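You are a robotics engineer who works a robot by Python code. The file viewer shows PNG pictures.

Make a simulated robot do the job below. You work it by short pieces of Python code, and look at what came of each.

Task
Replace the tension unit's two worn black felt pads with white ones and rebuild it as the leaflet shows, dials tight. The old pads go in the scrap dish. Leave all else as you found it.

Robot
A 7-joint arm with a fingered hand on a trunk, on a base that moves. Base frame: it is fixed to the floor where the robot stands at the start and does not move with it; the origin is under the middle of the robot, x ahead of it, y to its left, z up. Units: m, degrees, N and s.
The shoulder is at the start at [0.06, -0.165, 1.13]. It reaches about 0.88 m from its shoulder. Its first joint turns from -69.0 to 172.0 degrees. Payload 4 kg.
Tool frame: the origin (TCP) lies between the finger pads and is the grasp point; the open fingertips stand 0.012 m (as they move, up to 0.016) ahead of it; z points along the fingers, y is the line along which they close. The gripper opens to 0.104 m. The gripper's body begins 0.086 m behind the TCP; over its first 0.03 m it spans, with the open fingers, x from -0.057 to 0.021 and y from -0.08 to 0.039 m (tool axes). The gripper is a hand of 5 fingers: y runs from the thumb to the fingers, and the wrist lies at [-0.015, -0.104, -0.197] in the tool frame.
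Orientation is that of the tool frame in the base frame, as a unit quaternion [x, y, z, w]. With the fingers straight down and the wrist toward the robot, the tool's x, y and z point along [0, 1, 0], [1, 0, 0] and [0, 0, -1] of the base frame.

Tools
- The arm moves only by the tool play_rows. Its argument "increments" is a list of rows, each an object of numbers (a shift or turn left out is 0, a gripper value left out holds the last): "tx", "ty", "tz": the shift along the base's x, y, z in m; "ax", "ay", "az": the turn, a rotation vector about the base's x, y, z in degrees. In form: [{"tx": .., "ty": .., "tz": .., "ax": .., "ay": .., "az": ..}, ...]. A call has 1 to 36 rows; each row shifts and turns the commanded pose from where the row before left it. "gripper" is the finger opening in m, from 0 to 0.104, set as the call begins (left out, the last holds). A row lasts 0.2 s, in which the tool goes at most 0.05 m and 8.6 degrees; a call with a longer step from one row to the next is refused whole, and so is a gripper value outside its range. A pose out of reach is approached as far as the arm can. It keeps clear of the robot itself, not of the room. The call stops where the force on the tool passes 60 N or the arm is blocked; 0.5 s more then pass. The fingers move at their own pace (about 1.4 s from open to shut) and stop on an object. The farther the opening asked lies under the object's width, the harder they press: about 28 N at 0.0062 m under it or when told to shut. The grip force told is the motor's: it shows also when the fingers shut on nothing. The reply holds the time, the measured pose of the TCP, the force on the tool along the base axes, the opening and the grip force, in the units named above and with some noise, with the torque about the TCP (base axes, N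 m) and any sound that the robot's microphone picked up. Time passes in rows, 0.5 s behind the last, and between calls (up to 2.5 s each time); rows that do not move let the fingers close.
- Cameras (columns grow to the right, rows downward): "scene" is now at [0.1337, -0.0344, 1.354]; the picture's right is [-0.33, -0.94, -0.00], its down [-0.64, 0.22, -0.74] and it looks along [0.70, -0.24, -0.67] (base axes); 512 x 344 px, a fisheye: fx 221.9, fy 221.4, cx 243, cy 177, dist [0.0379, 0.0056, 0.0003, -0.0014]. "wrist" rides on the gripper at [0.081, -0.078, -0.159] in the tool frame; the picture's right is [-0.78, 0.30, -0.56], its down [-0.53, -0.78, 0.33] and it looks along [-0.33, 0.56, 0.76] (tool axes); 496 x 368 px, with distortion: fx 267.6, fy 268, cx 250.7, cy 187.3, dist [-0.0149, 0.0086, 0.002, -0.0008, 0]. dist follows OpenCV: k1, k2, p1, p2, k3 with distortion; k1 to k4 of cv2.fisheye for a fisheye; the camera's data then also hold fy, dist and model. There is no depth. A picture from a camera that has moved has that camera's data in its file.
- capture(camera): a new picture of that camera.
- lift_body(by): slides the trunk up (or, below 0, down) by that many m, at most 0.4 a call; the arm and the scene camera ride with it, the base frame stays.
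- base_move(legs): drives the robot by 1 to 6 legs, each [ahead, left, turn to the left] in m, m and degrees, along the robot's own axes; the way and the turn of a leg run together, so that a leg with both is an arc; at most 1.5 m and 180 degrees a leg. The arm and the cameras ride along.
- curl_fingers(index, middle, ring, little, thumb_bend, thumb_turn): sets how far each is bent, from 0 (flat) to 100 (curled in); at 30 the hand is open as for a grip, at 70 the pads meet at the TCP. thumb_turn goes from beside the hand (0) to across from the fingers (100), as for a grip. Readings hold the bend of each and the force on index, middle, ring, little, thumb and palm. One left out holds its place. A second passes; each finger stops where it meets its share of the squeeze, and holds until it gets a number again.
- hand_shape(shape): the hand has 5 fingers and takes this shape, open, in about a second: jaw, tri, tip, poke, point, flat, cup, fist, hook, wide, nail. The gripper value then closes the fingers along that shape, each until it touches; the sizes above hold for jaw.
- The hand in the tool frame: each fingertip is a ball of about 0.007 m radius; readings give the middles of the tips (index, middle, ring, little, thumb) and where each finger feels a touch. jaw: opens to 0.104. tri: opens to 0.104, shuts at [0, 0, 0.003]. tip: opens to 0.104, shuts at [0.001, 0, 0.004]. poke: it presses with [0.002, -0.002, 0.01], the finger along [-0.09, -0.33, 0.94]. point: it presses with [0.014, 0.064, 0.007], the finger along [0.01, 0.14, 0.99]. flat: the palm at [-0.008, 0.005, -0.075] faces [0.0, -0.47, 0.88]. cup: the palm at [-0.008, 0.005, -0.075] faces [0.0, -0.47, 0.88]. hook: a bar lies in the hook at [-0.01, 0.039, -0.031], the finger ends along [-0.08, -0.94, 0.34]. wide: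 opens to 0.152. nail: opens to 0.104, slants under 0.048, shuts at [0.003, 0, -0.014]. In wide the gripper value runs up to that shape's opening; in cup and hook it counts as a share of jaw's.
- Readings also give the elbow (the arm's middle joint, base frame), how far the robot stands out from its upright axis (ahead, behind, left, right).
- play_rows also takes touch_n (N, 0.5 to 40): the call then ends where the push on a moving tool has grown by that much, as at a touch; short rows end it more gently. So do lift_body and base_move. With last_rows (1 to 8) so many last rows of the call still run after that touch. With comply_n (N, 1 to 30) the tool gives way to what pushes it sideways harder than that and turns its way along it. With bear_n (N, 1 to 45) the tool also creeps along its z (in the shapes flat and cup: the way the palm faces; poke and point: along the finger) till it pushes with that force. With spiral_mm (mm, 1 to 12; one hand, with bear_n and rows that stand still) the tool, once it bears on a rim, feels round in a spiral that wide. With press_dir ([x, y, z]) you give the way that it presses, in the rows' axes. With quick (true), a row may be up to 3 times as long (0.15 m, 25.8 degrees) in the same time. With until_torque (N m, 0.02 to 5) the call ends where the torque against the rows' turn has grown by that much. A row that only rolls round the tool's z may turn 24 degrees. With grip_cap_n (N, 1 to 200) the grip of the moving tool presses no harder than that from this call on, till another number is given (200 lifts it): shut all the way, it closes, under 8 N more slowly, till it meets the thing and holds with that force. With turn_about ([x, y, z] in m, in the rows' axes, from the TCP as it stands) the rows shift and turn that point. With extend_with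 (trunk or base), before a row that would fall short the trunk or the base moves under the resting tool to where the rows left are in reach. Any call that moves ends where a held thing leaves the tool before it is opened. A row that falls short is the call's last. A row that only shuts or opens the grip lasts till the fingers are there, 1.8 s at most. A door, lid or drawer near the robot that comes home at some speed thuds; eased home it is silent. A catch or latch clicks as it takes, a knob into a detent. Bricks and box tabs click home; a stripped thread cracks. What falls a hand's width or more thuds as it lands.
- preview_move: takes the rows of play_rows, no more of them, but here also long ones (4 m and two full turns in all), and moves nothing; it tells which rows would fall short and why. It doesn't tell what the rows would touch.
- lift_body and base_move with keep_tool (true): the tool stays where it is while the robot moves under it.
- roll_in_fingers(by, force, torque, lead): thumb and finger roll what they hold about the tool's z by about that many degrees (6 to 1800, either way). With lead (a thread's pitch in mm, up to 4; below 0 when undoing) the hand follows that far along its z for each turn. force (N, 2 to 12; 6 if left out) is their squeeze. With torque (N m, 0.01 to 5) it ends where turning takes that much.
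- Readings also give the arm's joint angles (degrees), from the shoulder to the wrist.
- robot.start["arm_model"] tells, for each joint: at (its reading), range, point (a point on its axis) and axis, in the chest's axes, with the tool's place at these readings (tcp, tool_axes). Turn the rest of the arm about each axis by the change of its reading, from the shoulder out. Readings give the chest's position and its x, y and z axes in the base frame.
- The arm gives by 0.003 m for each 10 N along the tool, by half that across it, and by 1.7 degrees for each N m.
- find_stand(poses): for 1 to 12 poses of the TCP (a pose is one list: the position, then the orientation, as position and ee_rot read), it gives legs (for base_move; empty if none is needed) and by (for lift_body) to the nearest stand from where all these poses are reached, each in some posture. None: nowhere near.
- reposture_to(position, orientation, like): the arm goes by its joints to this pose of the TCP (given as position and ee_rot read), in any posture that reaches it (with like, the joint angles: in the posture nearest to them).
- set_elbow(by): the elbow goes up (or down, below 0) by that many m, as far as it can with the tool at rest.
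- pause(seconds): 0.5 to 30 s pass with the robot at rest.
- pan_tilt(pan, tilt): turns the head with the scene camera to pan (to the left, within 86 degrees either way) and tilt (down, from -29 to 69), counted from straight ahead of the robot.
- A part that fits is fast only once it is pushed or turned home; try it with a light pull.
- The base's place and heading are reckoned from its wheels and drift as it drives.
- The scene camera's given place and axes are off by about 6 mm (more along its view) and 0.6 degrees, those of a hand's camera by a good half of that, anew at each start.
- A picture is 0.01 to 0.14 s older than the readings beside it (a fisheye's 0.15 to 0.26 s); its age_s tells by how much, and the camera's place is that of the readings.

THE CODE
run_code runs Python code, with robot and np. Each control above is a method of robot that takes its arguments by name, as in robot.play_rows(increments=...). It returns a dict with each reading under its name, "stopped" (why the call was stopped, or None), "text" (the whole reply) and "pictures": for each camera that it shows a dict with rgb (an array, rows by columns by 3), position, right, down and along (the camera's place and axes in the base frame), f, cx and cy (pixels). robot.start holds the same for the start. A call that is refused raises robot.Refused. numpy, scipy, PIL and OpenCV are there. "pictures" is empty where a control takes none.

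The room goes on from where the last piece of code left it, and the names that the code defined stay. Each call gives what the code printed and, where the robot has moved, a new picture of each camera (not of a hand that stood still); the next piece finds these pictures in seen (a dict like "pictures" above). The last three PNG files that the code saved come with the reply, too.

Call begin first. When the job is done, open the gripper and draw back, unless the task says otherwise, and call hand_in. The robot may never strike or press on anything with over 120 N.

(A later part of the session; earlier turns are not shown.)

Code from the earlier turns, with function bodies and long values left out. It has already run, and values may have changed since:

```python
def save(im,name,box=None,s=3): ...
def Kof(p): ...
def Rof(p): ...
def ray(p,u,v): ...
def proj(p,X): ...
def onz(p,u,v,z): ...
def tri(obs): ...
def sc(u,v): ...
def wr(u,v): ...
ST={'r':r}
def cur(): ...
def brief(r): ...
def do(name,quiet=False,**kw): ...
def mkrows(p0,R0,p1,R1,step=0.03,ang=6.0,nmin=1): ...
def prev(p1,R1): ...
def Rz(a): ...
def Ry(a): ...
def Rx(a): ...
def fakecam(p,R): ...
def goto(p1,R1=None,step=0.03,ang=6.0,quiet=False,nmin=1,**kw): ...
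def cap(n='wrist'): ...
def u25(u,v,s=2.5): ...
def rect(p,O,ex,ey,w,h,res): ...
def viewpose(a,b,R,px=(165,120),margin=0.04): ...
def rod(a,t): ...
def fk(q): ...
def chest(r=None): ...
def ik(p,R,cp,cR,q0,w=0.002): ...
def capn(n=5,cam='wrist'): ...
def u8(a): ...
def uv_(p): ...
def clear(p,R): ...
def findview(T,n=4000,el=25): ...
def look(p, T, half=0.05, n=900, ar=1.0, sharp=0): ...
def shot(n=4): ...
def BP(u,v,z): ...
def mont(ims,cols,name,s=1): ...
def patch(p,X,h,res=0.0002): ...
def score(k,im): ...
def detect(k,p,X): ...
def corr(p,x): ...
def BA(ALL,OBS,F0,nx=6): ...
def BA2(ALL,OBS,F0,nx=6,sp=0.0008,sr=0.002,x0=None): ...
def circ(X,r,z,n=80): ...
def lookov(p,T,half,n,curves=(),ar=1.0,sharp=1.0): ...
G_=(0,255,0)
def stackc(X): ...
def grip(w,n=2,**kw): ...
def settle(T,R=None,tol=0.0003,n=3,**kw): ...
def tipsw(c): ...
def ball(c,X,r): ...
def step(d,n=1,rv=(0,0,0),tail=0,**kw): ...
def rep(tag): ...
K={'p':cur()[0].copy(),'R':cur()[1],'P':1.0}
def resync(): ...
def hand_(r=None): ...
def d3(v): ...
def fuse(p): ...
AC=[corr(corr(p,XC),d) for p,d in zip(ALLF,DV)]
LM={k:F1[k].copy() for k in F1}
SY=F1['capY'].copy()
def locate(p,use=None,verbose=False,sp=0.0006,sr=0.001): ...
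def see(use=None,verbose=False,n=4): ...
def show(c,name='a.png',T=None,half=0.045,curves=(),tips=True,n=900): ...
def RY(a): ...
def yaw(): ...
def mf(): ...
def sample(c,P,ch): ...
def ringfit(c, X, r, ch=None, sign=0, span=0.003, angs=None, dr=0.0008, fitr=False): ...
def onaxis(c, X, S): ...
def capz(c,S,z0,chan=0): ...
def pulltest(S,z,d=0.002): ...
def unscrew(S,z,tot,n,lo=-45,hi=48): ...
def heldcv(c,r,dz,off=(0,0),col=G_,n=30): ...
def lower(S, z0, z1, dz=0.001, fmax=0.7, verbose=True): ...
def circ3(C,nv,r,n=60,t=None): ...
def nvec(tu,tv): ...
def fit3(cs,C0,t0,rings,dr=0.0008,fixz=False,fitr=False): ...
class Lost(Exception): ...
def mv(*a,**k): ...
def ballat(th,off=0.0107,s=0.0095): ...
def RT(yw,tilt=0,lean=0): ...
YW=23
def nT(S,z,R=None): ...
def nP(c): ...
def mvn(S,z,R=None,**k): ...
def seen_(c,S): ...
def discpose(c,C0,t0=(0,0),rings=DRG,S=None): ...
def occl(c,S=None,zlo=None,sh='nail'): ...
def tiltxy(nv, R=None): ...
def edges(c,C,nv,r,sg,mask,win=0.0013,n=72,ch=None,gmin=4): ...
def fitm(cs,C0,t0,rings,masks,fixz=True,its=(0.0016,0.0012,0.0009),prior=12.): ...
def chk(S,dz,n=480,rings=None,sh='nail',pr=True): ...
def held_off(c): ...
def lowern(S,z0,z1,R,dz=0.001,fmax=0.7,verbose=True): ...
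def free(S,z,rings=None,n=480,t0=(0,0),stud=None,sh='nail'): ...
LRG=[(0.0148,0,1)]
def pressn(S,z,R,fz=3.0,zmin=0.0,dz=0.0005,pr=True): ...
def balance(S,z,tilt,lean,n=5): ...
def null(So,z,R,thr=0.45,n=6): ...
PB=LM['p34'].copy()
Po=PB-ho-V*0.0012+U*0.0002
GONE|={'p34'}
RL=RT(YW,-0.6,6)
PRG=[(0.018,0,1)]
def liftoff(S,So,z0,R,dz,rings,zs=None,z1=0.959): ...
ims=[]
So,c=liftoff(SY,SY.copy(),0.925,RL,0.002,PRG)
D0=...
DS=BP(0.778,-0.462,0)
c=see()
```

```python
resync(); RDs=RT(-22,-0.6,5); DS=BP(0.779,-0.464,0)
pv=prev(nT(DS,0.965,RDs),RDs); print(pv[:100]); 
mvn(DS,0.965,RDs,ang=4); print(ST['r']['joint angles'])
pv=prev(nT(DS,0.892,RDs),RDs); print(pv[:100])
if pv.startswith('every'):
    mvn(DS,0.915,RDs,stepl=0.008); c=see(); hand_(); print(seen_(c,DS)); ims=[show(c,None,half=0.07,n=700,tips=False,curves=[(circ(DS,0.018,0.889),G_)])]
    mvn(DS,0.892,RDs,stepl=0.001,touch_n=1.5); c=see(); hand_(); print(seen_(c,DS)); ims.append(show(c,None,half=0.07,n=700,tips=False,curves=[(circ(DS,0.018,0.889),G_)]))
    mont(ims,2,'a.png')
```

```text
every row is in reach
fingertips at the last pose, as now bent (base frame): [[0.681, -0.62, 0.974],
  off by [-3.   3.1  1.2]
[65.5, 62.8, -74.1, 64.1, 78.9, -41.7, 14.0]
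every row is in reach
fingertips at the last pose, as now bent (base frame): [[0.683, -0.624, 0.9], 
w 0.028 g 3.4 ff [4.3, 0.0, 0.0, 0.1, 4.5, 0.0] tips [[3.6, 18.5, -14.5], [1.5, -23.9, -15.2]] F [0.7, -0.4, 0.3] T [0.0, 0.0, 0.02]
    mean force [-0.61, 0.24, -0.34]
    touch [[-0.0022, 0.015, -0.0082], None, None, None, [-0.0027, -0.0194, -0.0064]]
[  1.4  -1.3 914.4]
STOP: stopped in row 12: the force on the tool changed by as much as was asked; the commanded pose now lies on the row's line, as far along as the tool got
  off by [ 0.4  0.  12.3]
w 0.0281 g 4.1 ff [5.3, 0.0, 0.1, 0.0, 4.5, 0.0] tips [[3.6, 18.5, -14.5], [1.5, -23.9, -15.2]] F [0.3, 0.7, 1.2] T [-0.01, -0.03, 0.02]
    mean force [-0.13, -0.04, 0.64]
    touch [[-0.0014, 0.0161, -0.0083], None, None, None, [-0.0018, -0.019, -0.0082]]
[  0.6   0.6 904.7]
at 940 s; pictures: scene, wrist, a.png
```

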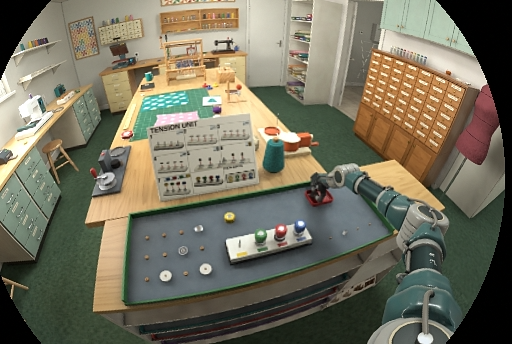

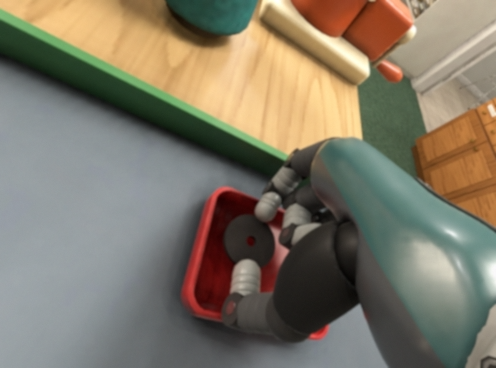

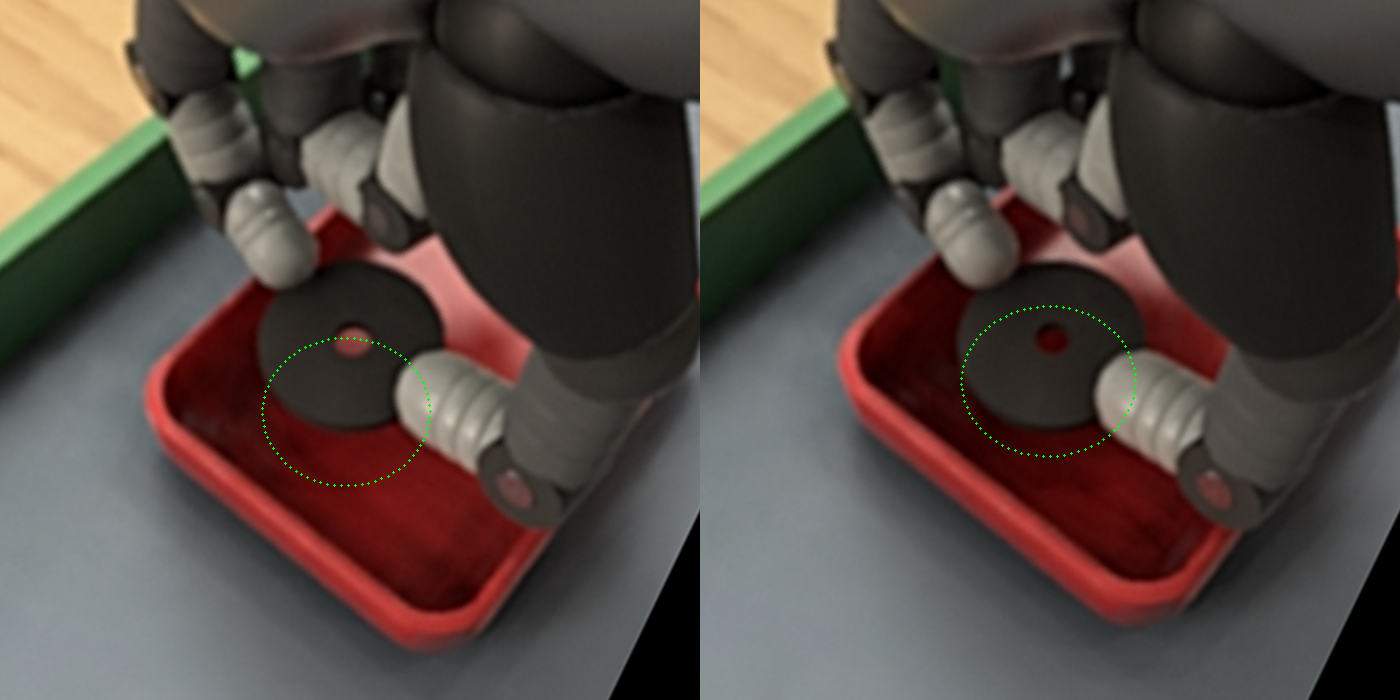

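```python
DS=BP(0.771,-0.464,0)
mvn(BP(0.779,-0.464,0),0.908,RDs); mvn(DS,0.908,RDs,stepl=0.003)
mvn(DS,0.892,RDs,stepl=0.001,touch_n=1.5); c=see(); hand_(); print(seen_(c,DS)); ims=[show(c,None,half=0.07,n=700,tips=False)]
mv(K['p']+[0,0,0.002]); r=grip(0.04,5); print(r['text'][-200:])
mv(K['p']+[0,0,0.05],stepl=0.008); c=see(); ims.append(show(c,None,T=[*DS[:2],0.9],half=0.07,n=700,tips=False)); mont(ims,2,'a.png')
```

```text
STOP: stopped in row 8: the force on the tool changed by as much as was asked; the commanded pose now lies on the row's line, as far along as the tool got
  off by [-1.2  1.1 13.2]
w 0.0281 g 4.0 ff [4.4, 0.0, 0.0, 0.0, 5.1, 0.0] tips [[3.6, 18.5, -14.5], [1.5, -23.9, -15.2]] F [0.1, -0.7, -0.1] T [-0.01, 0.03, -0.01]
    mean force [0.24, 0.28, 1.05]
    touch [[-0.0014, 0.0151, -0.0079], None, None, None, [-0.0029, -0.0215, -0.0076]]
[ -0.5  -0.4 904.5]

stands out: [0.708, 0.24, 0.24, 0.541]
chest position: [0.1268, -0.0314, 1.282]
chest axes: [[0.9788, -0.2048, -0.0025], [0.2048, 0.9788, 0.004], [0.0016, -0.0045, 1.0]]
head pan, tilt: [-15.0, 40.0]
at 949 s; pictures: scene, wrist, a.png
```

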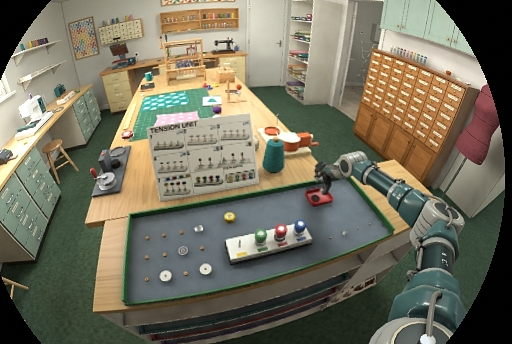

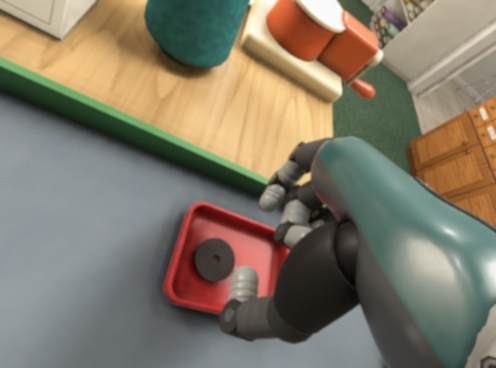

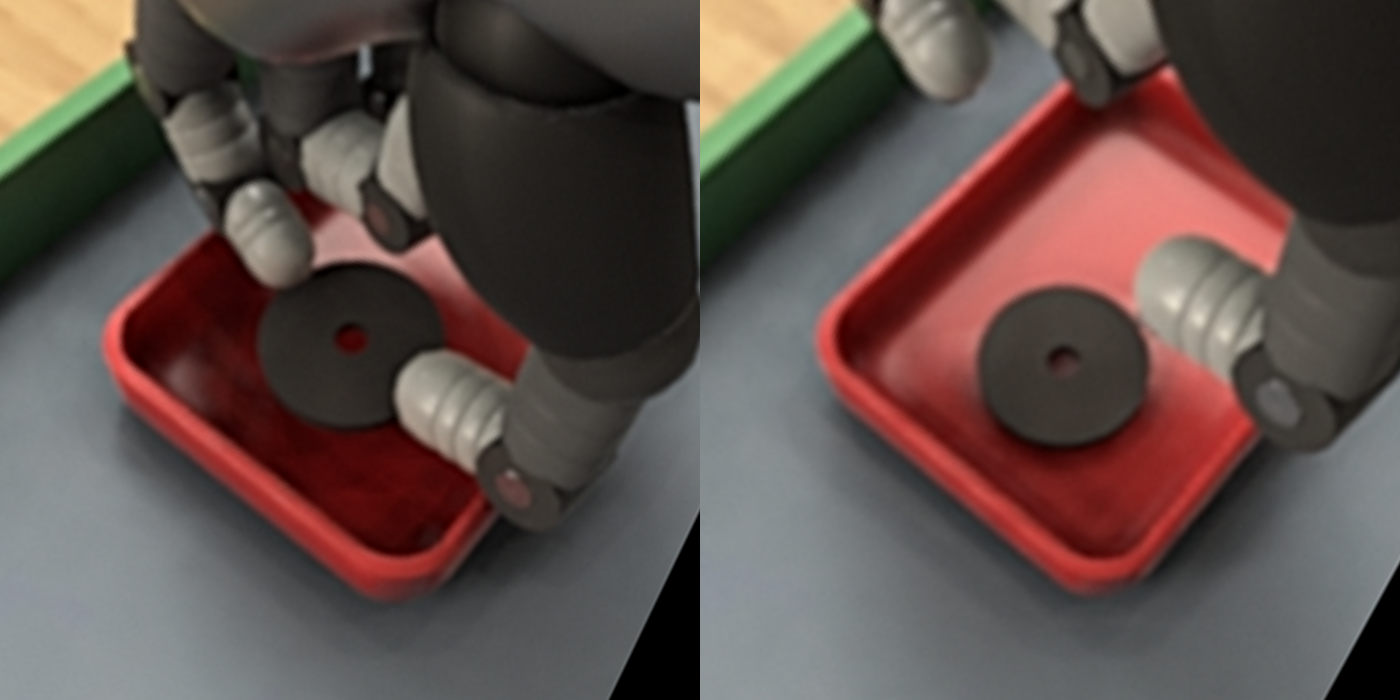

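```python
mvn(DS,1.0,RDs,stepl=0.015); mvn(BP(0.70,-0.2,0),1.01,RL); WP=LM['padR'].copy(); GONE|={'padR'}
mvn(WP,1.0,RL); grip(0.046,3); mvn(WP,0.95,RL); c=see(verbose=True)
WRG=[(0.018,-1,1),(0.0036,1,0.7)]
ims=[]; c=free(WP,0.8988,rings=WRG)
mvn(WP,0.915,RL,stepl=0.006,touch_n=3); c=free(WP,0.8988,rings=WRG); print(seen_(c,WP))
mvn(WP,0.8948,RL,stepl=0.003,touch_n=3); c=free(WP,0.8988,rings=WRG); print(seen_(c,WP),c['nlm']); hand_(); print(ST['r']['joint angles'])
mont(ims,3,'a.png')
```

```text
LM [('padL', 0.34), ('p31', 0.44), ('p32', 0.38), ('p33', 1.96), ('p21', 0.22), ('p22', 0.25), ('p24', 0.79), ('p13', 0.32)]
free off [-0.7 -0.8  0. ] tilt xy [ 2.3 -2.9] 0.18
free off [-0.6 -0.1  0. ] tilt xy [ 1.2 -0.7] 0.18
[ -1.3   0.8 915.3]
free off [-0.8 -0.3  0. ] tilt xy [-0.4 -0.8] 0.19
[  0.1   0.5 894.6] 7
w 0.0462 g 0.1 ff [0.1, 0.0, 0.0, 0.0, 0.0, 0.1] tips [[0.4, 30.2, -14.6], [0.0, -30.3, -15.5]] F [0.1, 0.5, -0.3] T [0.02, 0.02, -0.02]
    mean force [-0.43, -0.18, -0.26]
[52.0, 42.7, -82.4, 114.5, 34.8, -52.3, 47.1]
at 964 s; pictures: scene, wrist, a.png
```

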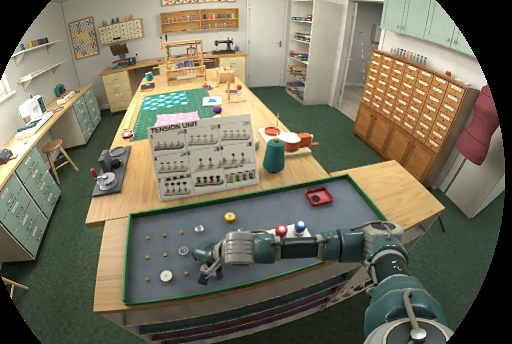

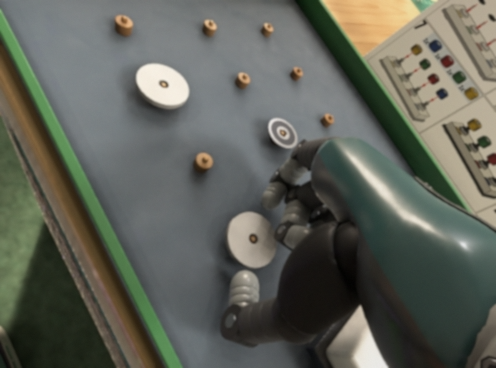

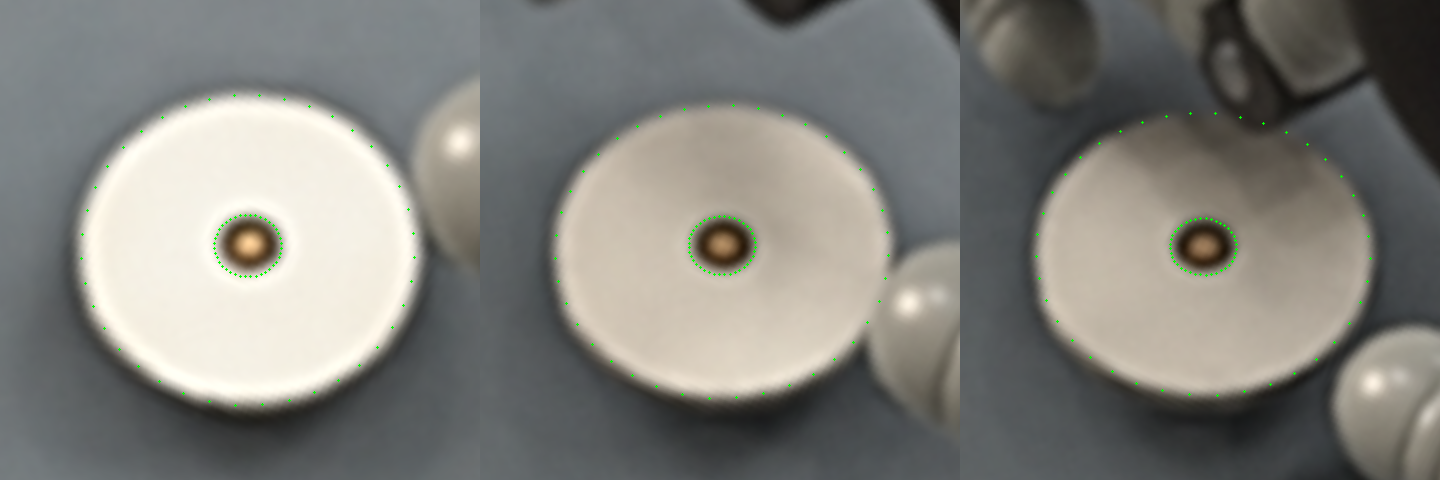

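```python
mvn(WP,0.8938,RL); c=see(); print(seen_(c,WP))
grip(0.018,14,grip_cap_n=3); hand_()
ims=[]; chk(None,0.004,rings=WRG)
mvn(WP,0.896,RL,stepl=0.001); c=chk(None,0.004,rings=WRG)
mont(ims,2,'a.png')
```

```text
[  0.4   0.8 894.3]
w 0.0289 g 3.1 ff [3.8, 0.0, 0.0, 0.0, 3.8, 0.1] tips [[1.8, 19.8, -13.8], [1.5, -25.0, -15.2]] F [-0.4, -1.0, 0.4] T [0.02, -0.03, 0.01]
    mean force [-0.12, -0.16, 0.92]
    touch [[-0.0004, 0.015, -0.0093], None, None, None, [0.0026, -0.0195, -0.0113]]
    joints allow a turn about the tool's z of [80.0, -200.0]
nail [  0.    0.  894.2] off [ 0.5 -1.6 -4. ] tilt xy [1.6 0.1] 0.2 w 0.0289 ff 3.8 0.1 3.9 F [-0.55, 0.11, 1.3] touch [[0.0002, 0.015, -0.0097], [0.0023, -0.0198, -0.011]]
nail [  0.    0.  895.8] off [ 1.1 -1.7 -3.9] tilt xy [4.4 1.8] 0.2 w 0.0284 ff 3.7 0.0 2.2 F [0.56, 0.55, -0.68] touch [[0.0003, 0.0148, -0.009], [0.0014, -0.0177, -0.0113]]
at 971 s; pictures: scene, wrist, a.png
```

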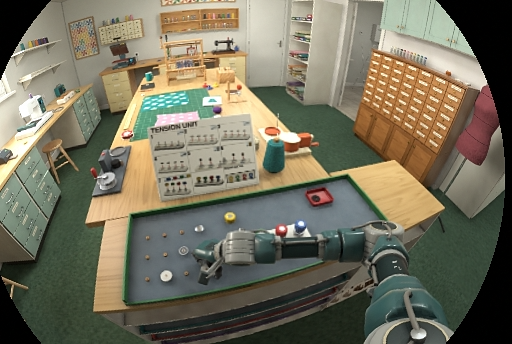

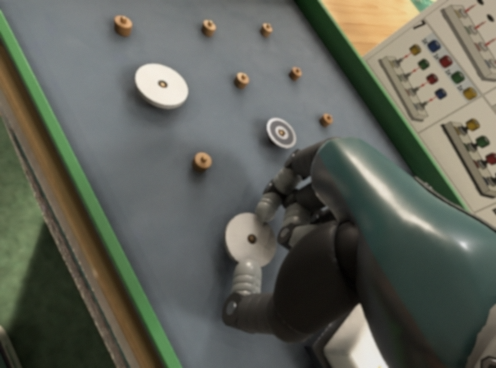

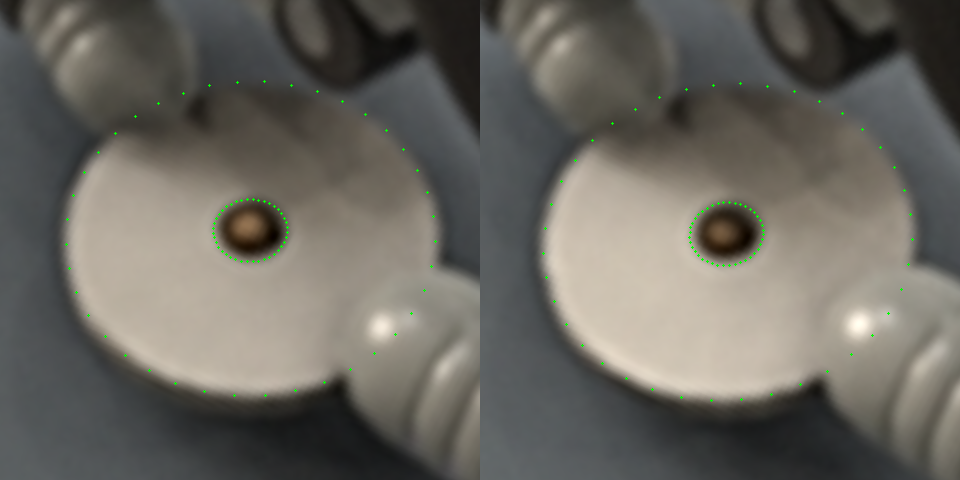

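```python
mvn(WP,0.8943,RL); So=null(WP.copy(),0.8943,RL); print(d3(So-WP))
grip(0.012,8,grip_cap_n=5); ims=[]; chk(None,0.004,rings=WRG)
for zz in (0.896,0.8985):
    mvn(So,zz,RL,stepl=0.001); So=null(So,zz,RL); c=chk(None,0.004,rings=WRG)
do('pause',seconds=4,quiet=True); c=chk(None,0.004,rings=WRG)
mont(ims,4,'a.png')
```

```text
[0.8 0.3 0. ]
nail [  0.    0.  895.2] off [ 1.4 -2.  -3.9] tilt xy [0.8 0.8] 0.15 w 0.0277 ff 5.6 0.0 5.5 F [0.35, -0.24, 2.27] touch [[0.0011, 0.0151, -0.0097], [-0.0004, -0.0191, -0.0085]]
nail [  0.   0. 896.] off [ 1.5 -2.2 -3.9] tilt xy [1.1 2.2] 0.15 w 0.0271 ff 5.0 0.0 4.9 F [0.11, -0.32, 0.2] touch [[-0.0009, 0.0148, -0.0085], [-0.0008, -0.0175, -0.0088]]
nail [  0.    0.  898.2] off [ 1.7 -2.4 -3.9] tilt xy [0.7 2.9] 0.13 w 0.0271 ff 4.9 0.0 4.6 F [0.01, -0.24, 0.08] touch [[-0.0009, 0.0151, -0.0079], [-0.0017, -0.0184, -0.0088]]
nail [  0.    0.  898.2] off [ 1.6 -2.5 -3.9] tilt xy [0.7 2.9] 0.11 w 0.0271 ff 4.8 0.1 4.7 F [-0.1, -0.09, -0.1] touch [[-0.001, 0.0148, -0.0082], [-0.0007, -0.0185, -0.0089]]
at 986 s; pictures: scene, wrist, a.png
```

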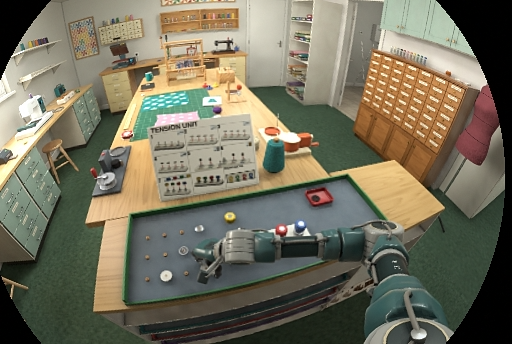

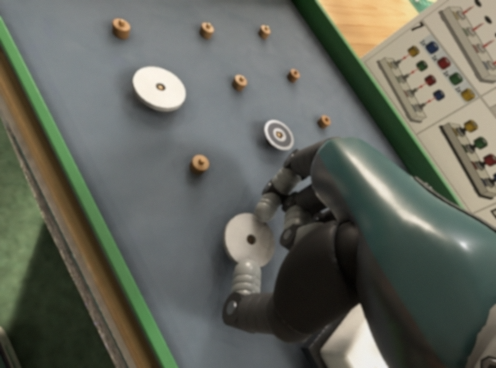

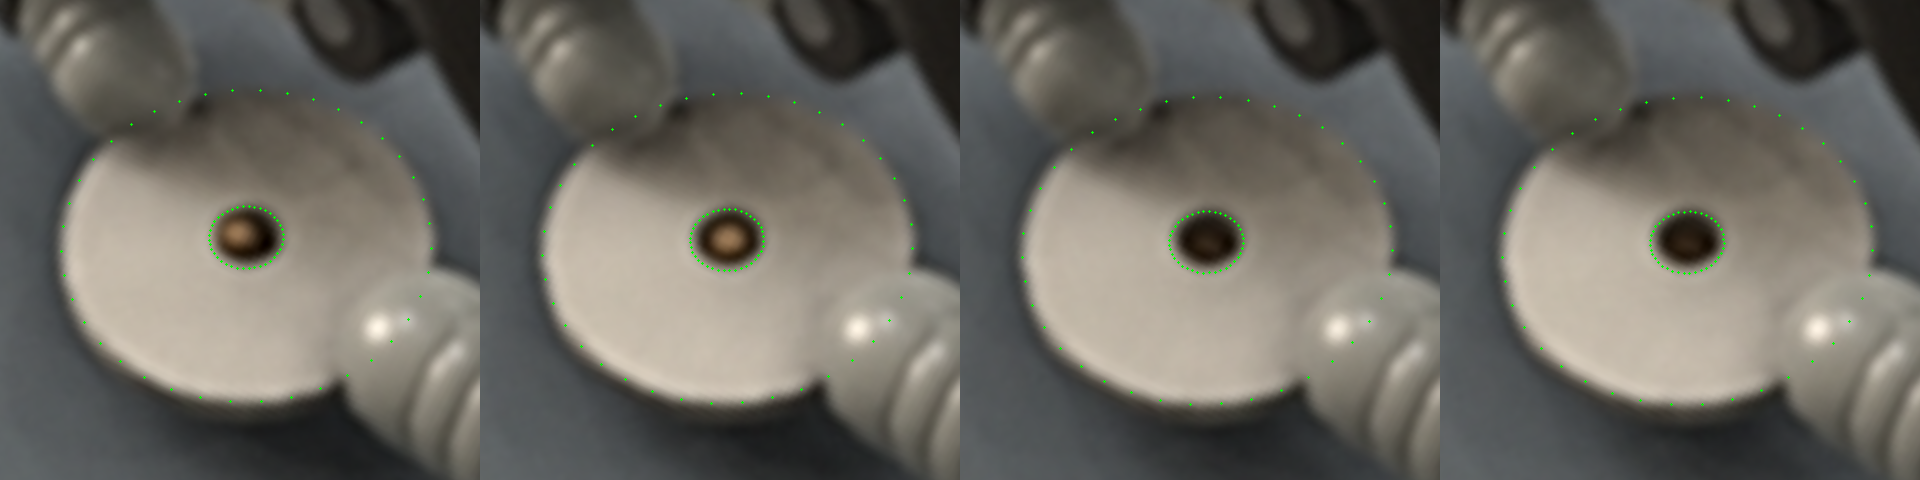

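```python
ims=[]; mvn(So,0.91,RL,stepl=0.002); c=chk(None,0.002,rings=WRG); ho=held_off(c); print(d3(ho))
mvn(So,0.975,RL,stepl=0.008); mvn(SY-ho,0.975,RL,stepl=0.01); c=chk(None,0.002,rings=WRG); print(d3(c['C']-SY))
mvn(SY-ho,0.962,RL,stepl=0.003); c=chk(None,0.002,rings=WRG); print(d3(c['C']-SY))
mont(ims,3,'a.png')
```

```text
nail [  0.    0.  909.5] off [ 0.6 -1.3 -2. ] tilt xy [2.7 1.3] 0.11 w 0.0271 ff 4.9 0.1 4.7 F [-0.11, -0.1, 0.02] touch [[-0.0007, 0.015, -0.0083], [-0.0012, -0.018, -0.0087]]
[-1.4 -0.4  0. ]
nail [  0.    0.  973.9] off [ 0.5 -1.6 -2. ] tilt xy [0.8 0.4] 0.07 w 0.0273 ff 4.7 0.0 4.6 F [-0.2, 0.12, 0.15] touch [[-0.001, 0.0148, -0.008], [-0.0013, -0.0181, -0.0083]]
[ 1.5 -1.4  6.5]
nail [  0.    0.  962.2] off [ 0.3 -1.5 -2. ] tilt xy [ 2.7 -0.4] 0.07 w 0.0273 ff 4.7 0.0 4.7 F [-0.28, 0.23, -0.29] touch [[-0.001, 0.0157, -0.0081], [-0.0013, -0.0178, -0.0085]]
[ 1.  -0.7 -5.2]
at 995 s; pictures: scene, wrist, a.png
```

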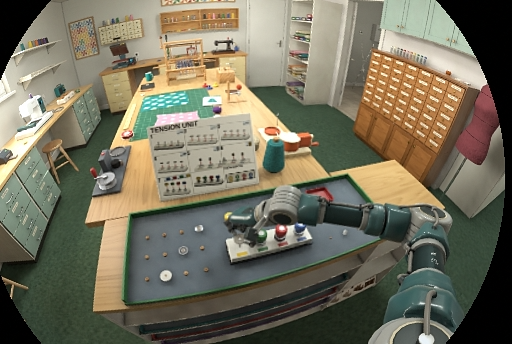

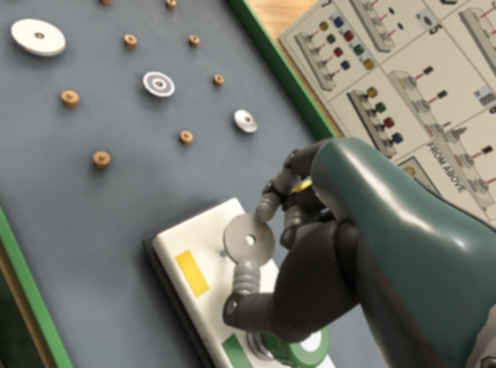

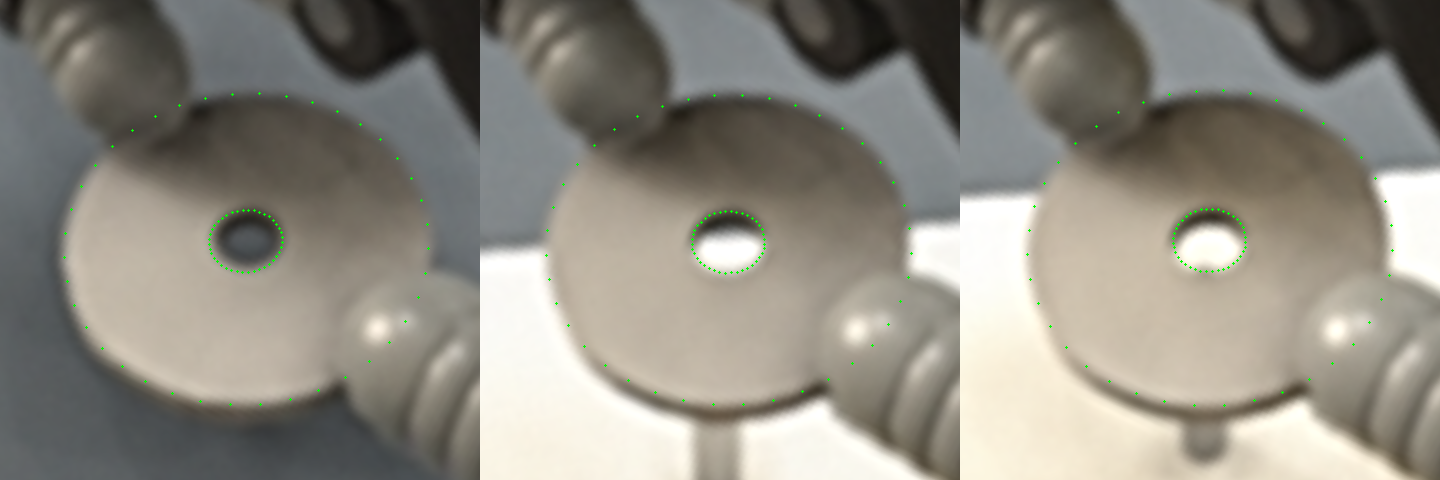

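```python
def insert(So,z,zend,R,dz=0.001,fzmax=1.5,nmax=30,pr=True,thr=0.45):
    for i in range(nmax):
        r=mvn(So,z,R,tail=3,stepl=0.001); f=0.5*(np.array(r['mean force'])+mf()) ; d=np.array([f[0],f[1],0]); m=np.linalg.norm(d)
        if pr: print('  z',round(z,4),'at',d3(So*[1,1,0]-S_*[1,1,0])[:2],'F',f.round(2),ST['r']['finger forces'][0],ST['r']['finger forces'][4])
        if m>thr: So=So+d/m*min(0.0007,0.0003+m*0.0002)
        if f[2]>fzmax+1.5 or (f[2]>fzmax and m<=thr): return So,z,'blocked'
        if f[2]>0.7 and m>thr: continue
        if m>1.2: continue
        if z<=zend+1e-6: return So,z,'done'
        z=max(zend,z-dz)
    return So,z,'steps'
S_=SY; So,z,st=insert(SY-ho,0.960,0.949,RL); print(st)
ims=[]; c=chk(SY,0.002,rings=WRG); mont(ims,1,'a.png')
```

```text
z 0.96 at [1.4 0.4] F [0.08 0.18 0.  ] 4.7 4.6
  z 0.959 at [1.4 0.4] F [ 0.14 -0.08 -0.16] 4.7 4.5
  z 0.958 at [1.4 0.4] F [-0.1   0.    0.32] 4.8 4.6
  z 0.957 at [1.4 0.4] F [-0.14 -0.06 -0.03] 4.7 4.7
  z 0.956 at [1.4 0.4] F [0.12 0.16 0.06] 4.8 4.7
  z 0.955 at [1.4 0.4] F [0.1  0.2  0.34] 4.9 4.7
  z 0.954 at [1.4 0.4] F [0.04 0.52 0.3 ] 4.8 4.7
  z 0.953 at [1.3 0.8] F [0.06 0.08 0.14] 4.8 4.8
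  z 0.952 at [1.3 0.8] F [ 0.12  0.15 -0.06] 4.8 4.7
  z 0.951 at [1.3 0.8] F [-0.06 -0.17 -0.08] 4.7 4.7
  z 0.95 at [1.3 0.8] F [0.04 0.09 0.22] 4.8 4.7
  z 0.949 at [1.3 0.8] F [0.06 0.09 0.13] 4.7 4.6
done
nail [  1.2   0.  949.5] off [-0.2 -1.4 -2.1] tilt xy [10.   2.3] 0.02 w 0.0273 ff 4.8 0.1 4.7 F [0.21, -0.08, 0.22] touch [[-0.0008, 0.0151, -0.0082], [-0.0016, -0.0177, -0.0082]]
at 1016 s; pictures: scene, wrist, a.png
```

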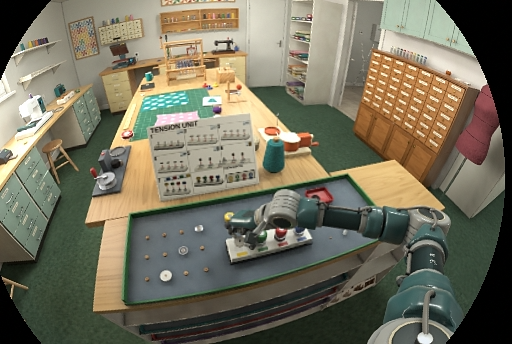

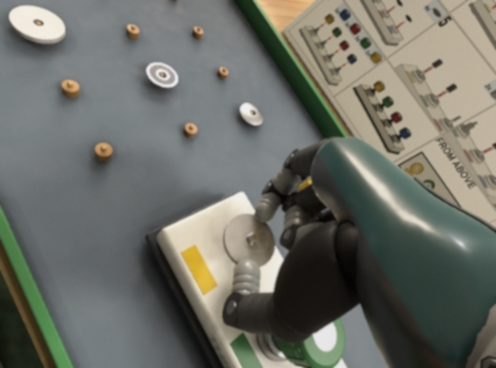

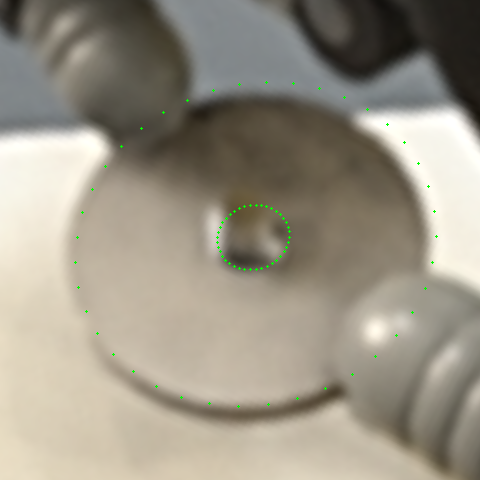

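```python
So,z,st=insert(So,0.947,0.925,RL,dz=0.003,pr=False); print(st,z)
So,z,st=insert(So,0.924,0.920,RL,dz=0.0007,fzmax=0.7); print(st,z)
ims=[]; c=chk(SY,0.002,rings=WRG)
if z<0.9235:
    mvn(So,z+0.0005,RL); grip(0.036,4); grip(0.044,3); mvn(So,0.94,RL,stepl=0.004); mvn(So,0.975,RL,stepl=0.007); c=free(SY,0.9244,rings=[(0.018,0,1)],stud=SY)
mont(ims,2,'a.png')
```

```text
done 0.925
  z 0.924 at [1.  0.3] F [ 0.43 -0.29  0.6 ] 5.7 5.0
  z 0.9233 at [1.4 0.1] F [ 0.06 -0.05  2.12] 6.8 6.4
blocked 0.9233
nail [  2.2   1.1 921.5] off [ 0.2 -2.  -2. ] tilt xy [1.9 1.9] 0.01 w 0.027 ff 6.6 0.0 6.2 F [-0.33, -0.04, 2.23] touch [[-0.0008, 0.0158, -0.0085], [-0.0013, -0.0193, -0.0086]]
free off [-0.4 -0.3 -0. ] tilt xy [ 0.2 -0.2] 0.12
at 1046 s; pictures: scene, wrist, a.png
```

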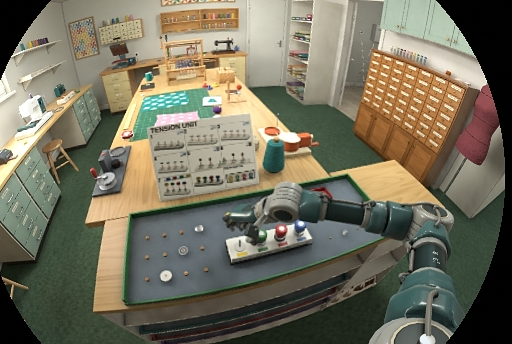

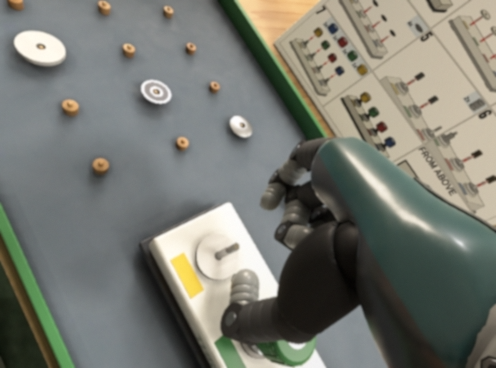

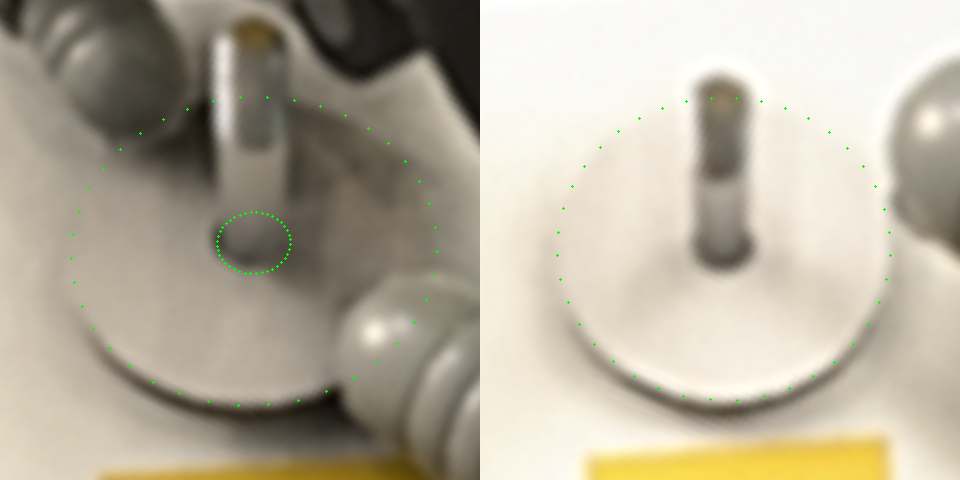

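```python
RL=RT(YW,-0.6,10)
mvn(So,0.985,RL); mvn(PB,0.985,RL); grip(0.04,3); mvn(PB,0.94,RL); ims=[]; c=free(PB,0.895,rings=LRG)
mvn(PB,0.912,RL,stepl=0.006); c=free(PB,0.895,rings=LRG); print(seen_(c,PB))
mvn(PB,0.8935,RL,stepl=0.003,touch_n=3); c=free(PB,0.895,rings=LRG); print(seen_(c,PB),c['nlm']); 
mvn(PB,0.8932,RL); c=see(); print(seen_(c,PB))
grip(0.012,14,grip_cap_n=3); hand_()
ims=[]; c=chk(None,0.0015,rings=LRG); print(d3(c['C']-PB))
So=null(PB.copy(),0.8932,RL); mvn(So,0.8955,RL,stepl=0.001); So=null(So,0.8955,RL); c=chk(None,0.0015,rings=LRG); print(d3(So-PB))
mont(ims,2,'a.png')
```

```text
free off [ 0.5 -0.3  0. ] tilt xy [-1.8 -2.9] 0.1
free off [ 0.6 -0.3  0. ] tilt xy [-0.9 -2.4] 0.08
[  0.5  -0.8 910.2]
free off [ 0.7 -0.6  0. ] tilt xy [ 1.7 -2.3] 0.19
[  0.9  -0.5 892.7] 5
[  0.4  -0.1 893.1]
w 0.0217 g 3.5 ff [5.9, 0.1, 0.1, 0.0, 2.2, 0.0] tips [[2.5, 17.0, -13.8], [2.2, -22.3, -15.2]] F [1.1, 1.5, 1.5] T [-0.01, 0.03, 0.0]
    mean force [0.15, 0.48, 1.09]
    touch [[0.0018, 0.0122, -0.0088], None, None, None, [0.0041, -0.0156, -0.0085]]
    joints allow a turn about the tool's z of [140.0, -70.0]
nail [  0.    0.  893.7] off [ 0.3 -2.1 -1.5] tilt xy [ 0.7 -0.1] 0.1 w 0.0217 ff 5.8 0.0 1.4 F [1.36, 1.54, 1.92] touch [[0.0029, 0.0116, -0.0076], [0.0016, -0.0162, -0.0088]]
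[-1.2 -1.2  3.3]
nail [  0.    0.  895.7] off [ 0.4 -2.8 -1.5] tilt xy [-0.3 -1.9] 0.1 w 0.0212 ff 5.9 0.0 2.2 F [-0.11, 0.27, -0.15] touch [[0.002, 0.0099, -0.0087], [0.0024, -0.017, -0.0077]]
[0.8 0.6 0. ]
at 1067 s; pictures: scene, wrist, a.png
```

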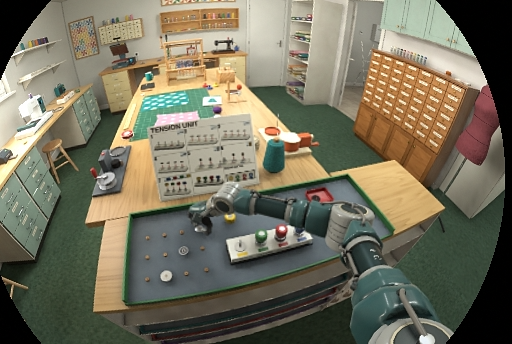

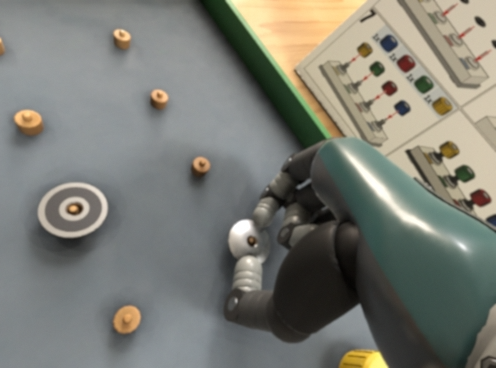

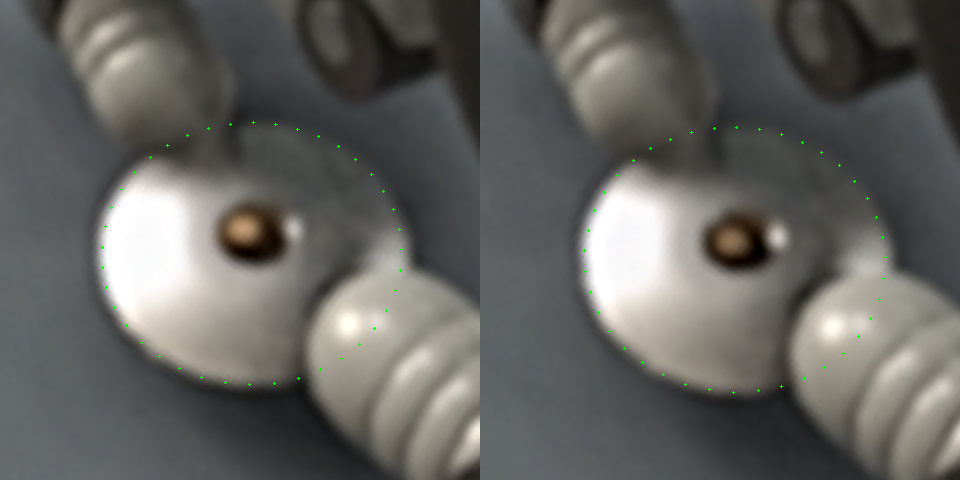

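```python
ims=[]; mvn(So,0.8985,RL,stepl=0.001); chk(None,0.001,rings=LRG); mvn(So,0.903,RL,stepl=0.001); do('pause',seconds=3,quiet=True); c=chk(None,0.001,rings=LRG); ho=held_off(c); print(d3(ho))
if ST['r']['finger forces'][4]>1.5:
    mvn(So,0.972,RL,stepl=0.008); mvn(SY-ho,0.972,RL,stepl=0.01); c=chk(None,0.001,rings=LRG); print(d3(c['C']-SY))
    mvn(SY-ho,0.961,RL,stepl=0.003); c=chk(None,0.001,rings=LRG); print(d3(c['C']-SY))
mont(ims,4,'a.png')
```

```text
nail [  0.    0.  898.9] off [ 0.2 -2.5 -1. ] tilt xy [ 0.9 -2.2] 0.1 w 0.0212 ff 5.9 0.0 2.2 F [0.18, -0.01, -0.02] touch [[0.0019, 0.0103, -0.0079], [0.0012, -0.0166, -0.0079]]
nail [  0.    0.  903.4] off [ 0.2 -2.5 -1. ] tilt xy [-0.3 -1.5] 0.09 w 0.0212 ff 5.9 0.1 2.3 F [0.0, 0.2, -0.31] touch [[0.0018, 0.0097, -0.0075], [0.0017, -0.0165, -0.0086]]
[-2.1 -1.4  0. ]
nail [  0.    0.  973.4] off [ 0.4 -2.7 -1. ] tilt xy [-0.4 -2.7] 0.09 w 0.0211 ff 6.1 0.0 2.8 F [0.22, 0.33, -0.09] touch [[0.0015, 0.0103, -0.0082], [0.0025, -0.0174, -0.0084]]
[-1.4  1.   5. ]
nail [  0.    0.  961.6] off [ 0.6 -2.6 -0.9] tilt xy [0.7 0.3] 0.1 w 0.0211 ff 6.2 0.1 2.7 F [-0.38, 0.46, -0.43] touch [[0.0016, 0.0103, -0.0079], [0.0025, -0.017, -0.0085]]
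[-0.8  0.8 -6.8]
at 1081 s; pictures: scene, wrist, a.png
```

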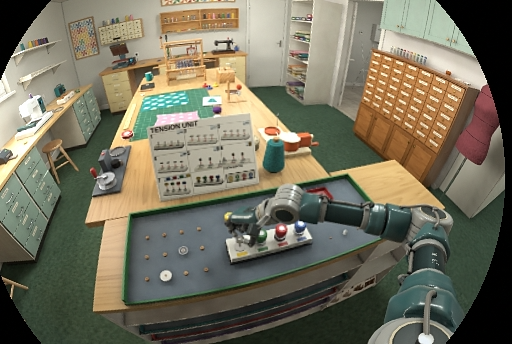

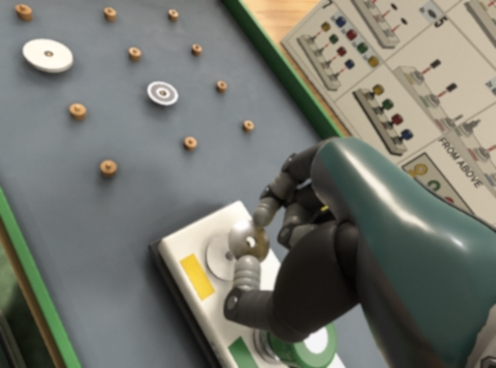

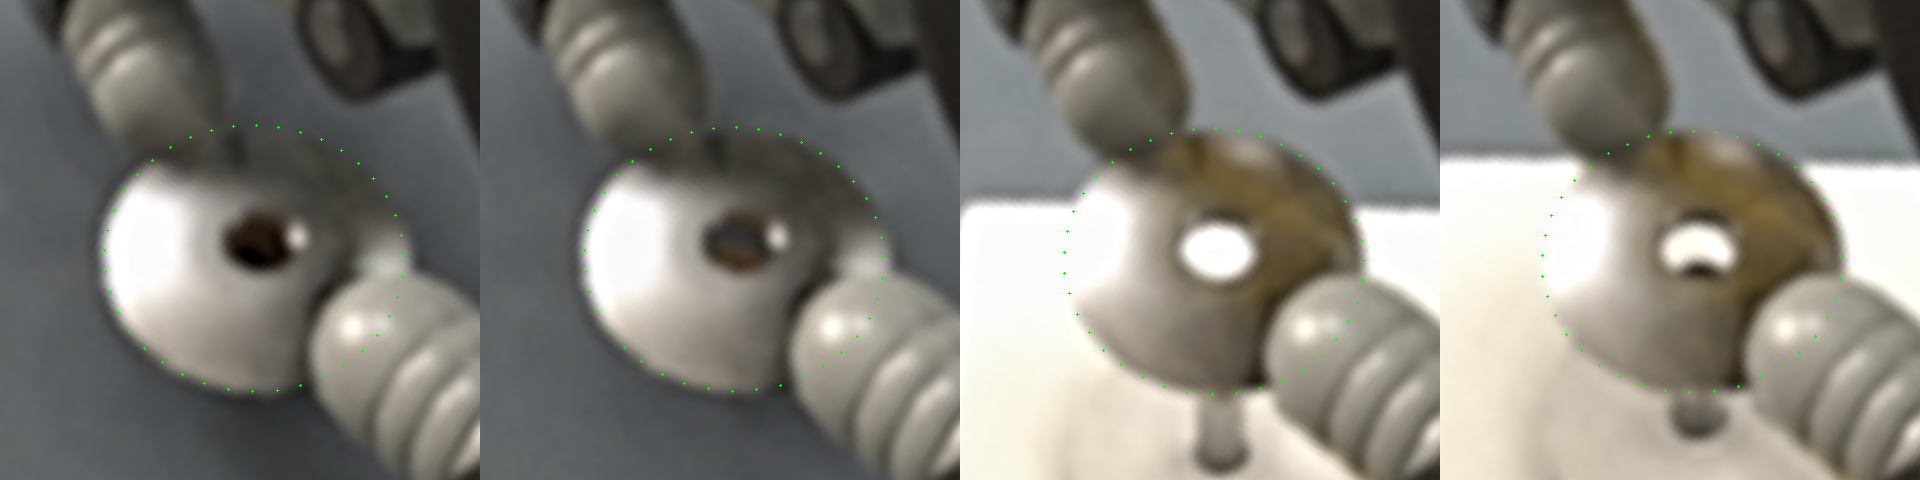

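```python
mvn(SY-ho,0.9605,RL); c=see(); print(seen_(c,SY-ho))
So,z,st=insert(SY-ho,0.959,0.949,RL); print(st)
ims=[]; c=chk(SY,0.001,rings=LRG)
if st=='done':
    So,z,st=insert(So,0.947,0.928,RL,dz=0.003,pr=False); print(st,z)
    So,z,st=insert(So,0.927,0.923,RL,dz=0.0007,fzmax=0.7); print(st,z)
    c=chk(SY,0.001,rings=LRG)
mont(ims,2,'a.png')
```

```text
[ -0.1   0.6 960.9]
  z 0.959 at [2.1 1.4] F [ 0.2 -0.1 -0.2] 6.2 2.8
  z 0.958 at [2.1 1.4] F [-0.14  0.    0.08] 6.3 2.8
  z 0.957 at [2.1 1.4] F [-0.12 -0.01 -0.14] 6.2 2.8
  z 0.956 at [2.1 1.4] F [0.28 0.   0.02] 6.2 2.8
  z 0.955 at [2.1 1.4] F [ 0.02 -0.04 -0.06] 6.2 2.8
  z 0.954 at [2.1 1.4] F [-0.13 -0.14  0.06] 6.2 2.9
  z 0.953 at [2.1 1.4] F [ 0.18 -0.12 -0.27] 6.2 2.8
  z 0.952 at [2.1 1.4] F [-0.36 -0.06  0.09] 6.0 2.9
  z 0.951 at [2.1 1.4] F [-0.06 -0.14  0.04] 6.2 2.7
  z 0.95 at [2.1 1.4] F [0.16 0.08 0.02] 6.2 2.6
  z 0.949 at [2.1 1.4] F [ 0.08  0.32 -0.2 ] 6.1 2.5
done
nail [  2.    0.9 949.1] off [ 0.1 -2.2 -1. ] tilt xy [  5.  -13.9] 0.14 w 0.0211 ff 6.2 0.0 2.6 F [0.16, 0.34, -0.12] touch [[0.0018, 0.0113, -0.0076], [0.0014, -0.017, -0.0076]]
done 0.928
  z 0.927 at [2. 1.] F [ 0.51 -0.2   0.55] 6.5 3.0
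  z 0.9263 at [2.4 1. ] F [-0.07  0.05  1.02] 6.7 4.2
blocked 0.9263
nail [  1.8   1.8 925.6] off [-0.3 -1.6 -1.1] tilt xy [ 3.7 -8.4] 0.24 w 0.0211 ff 6.6 0.0 4.2 F [-0.41, -0.12, 1.38] touch [[0.0024, 0.0109, -0.0085], [0.0002, -0.0179, -0.0085]]
at 1121 s; pictures: scene, wrist, a.png
```

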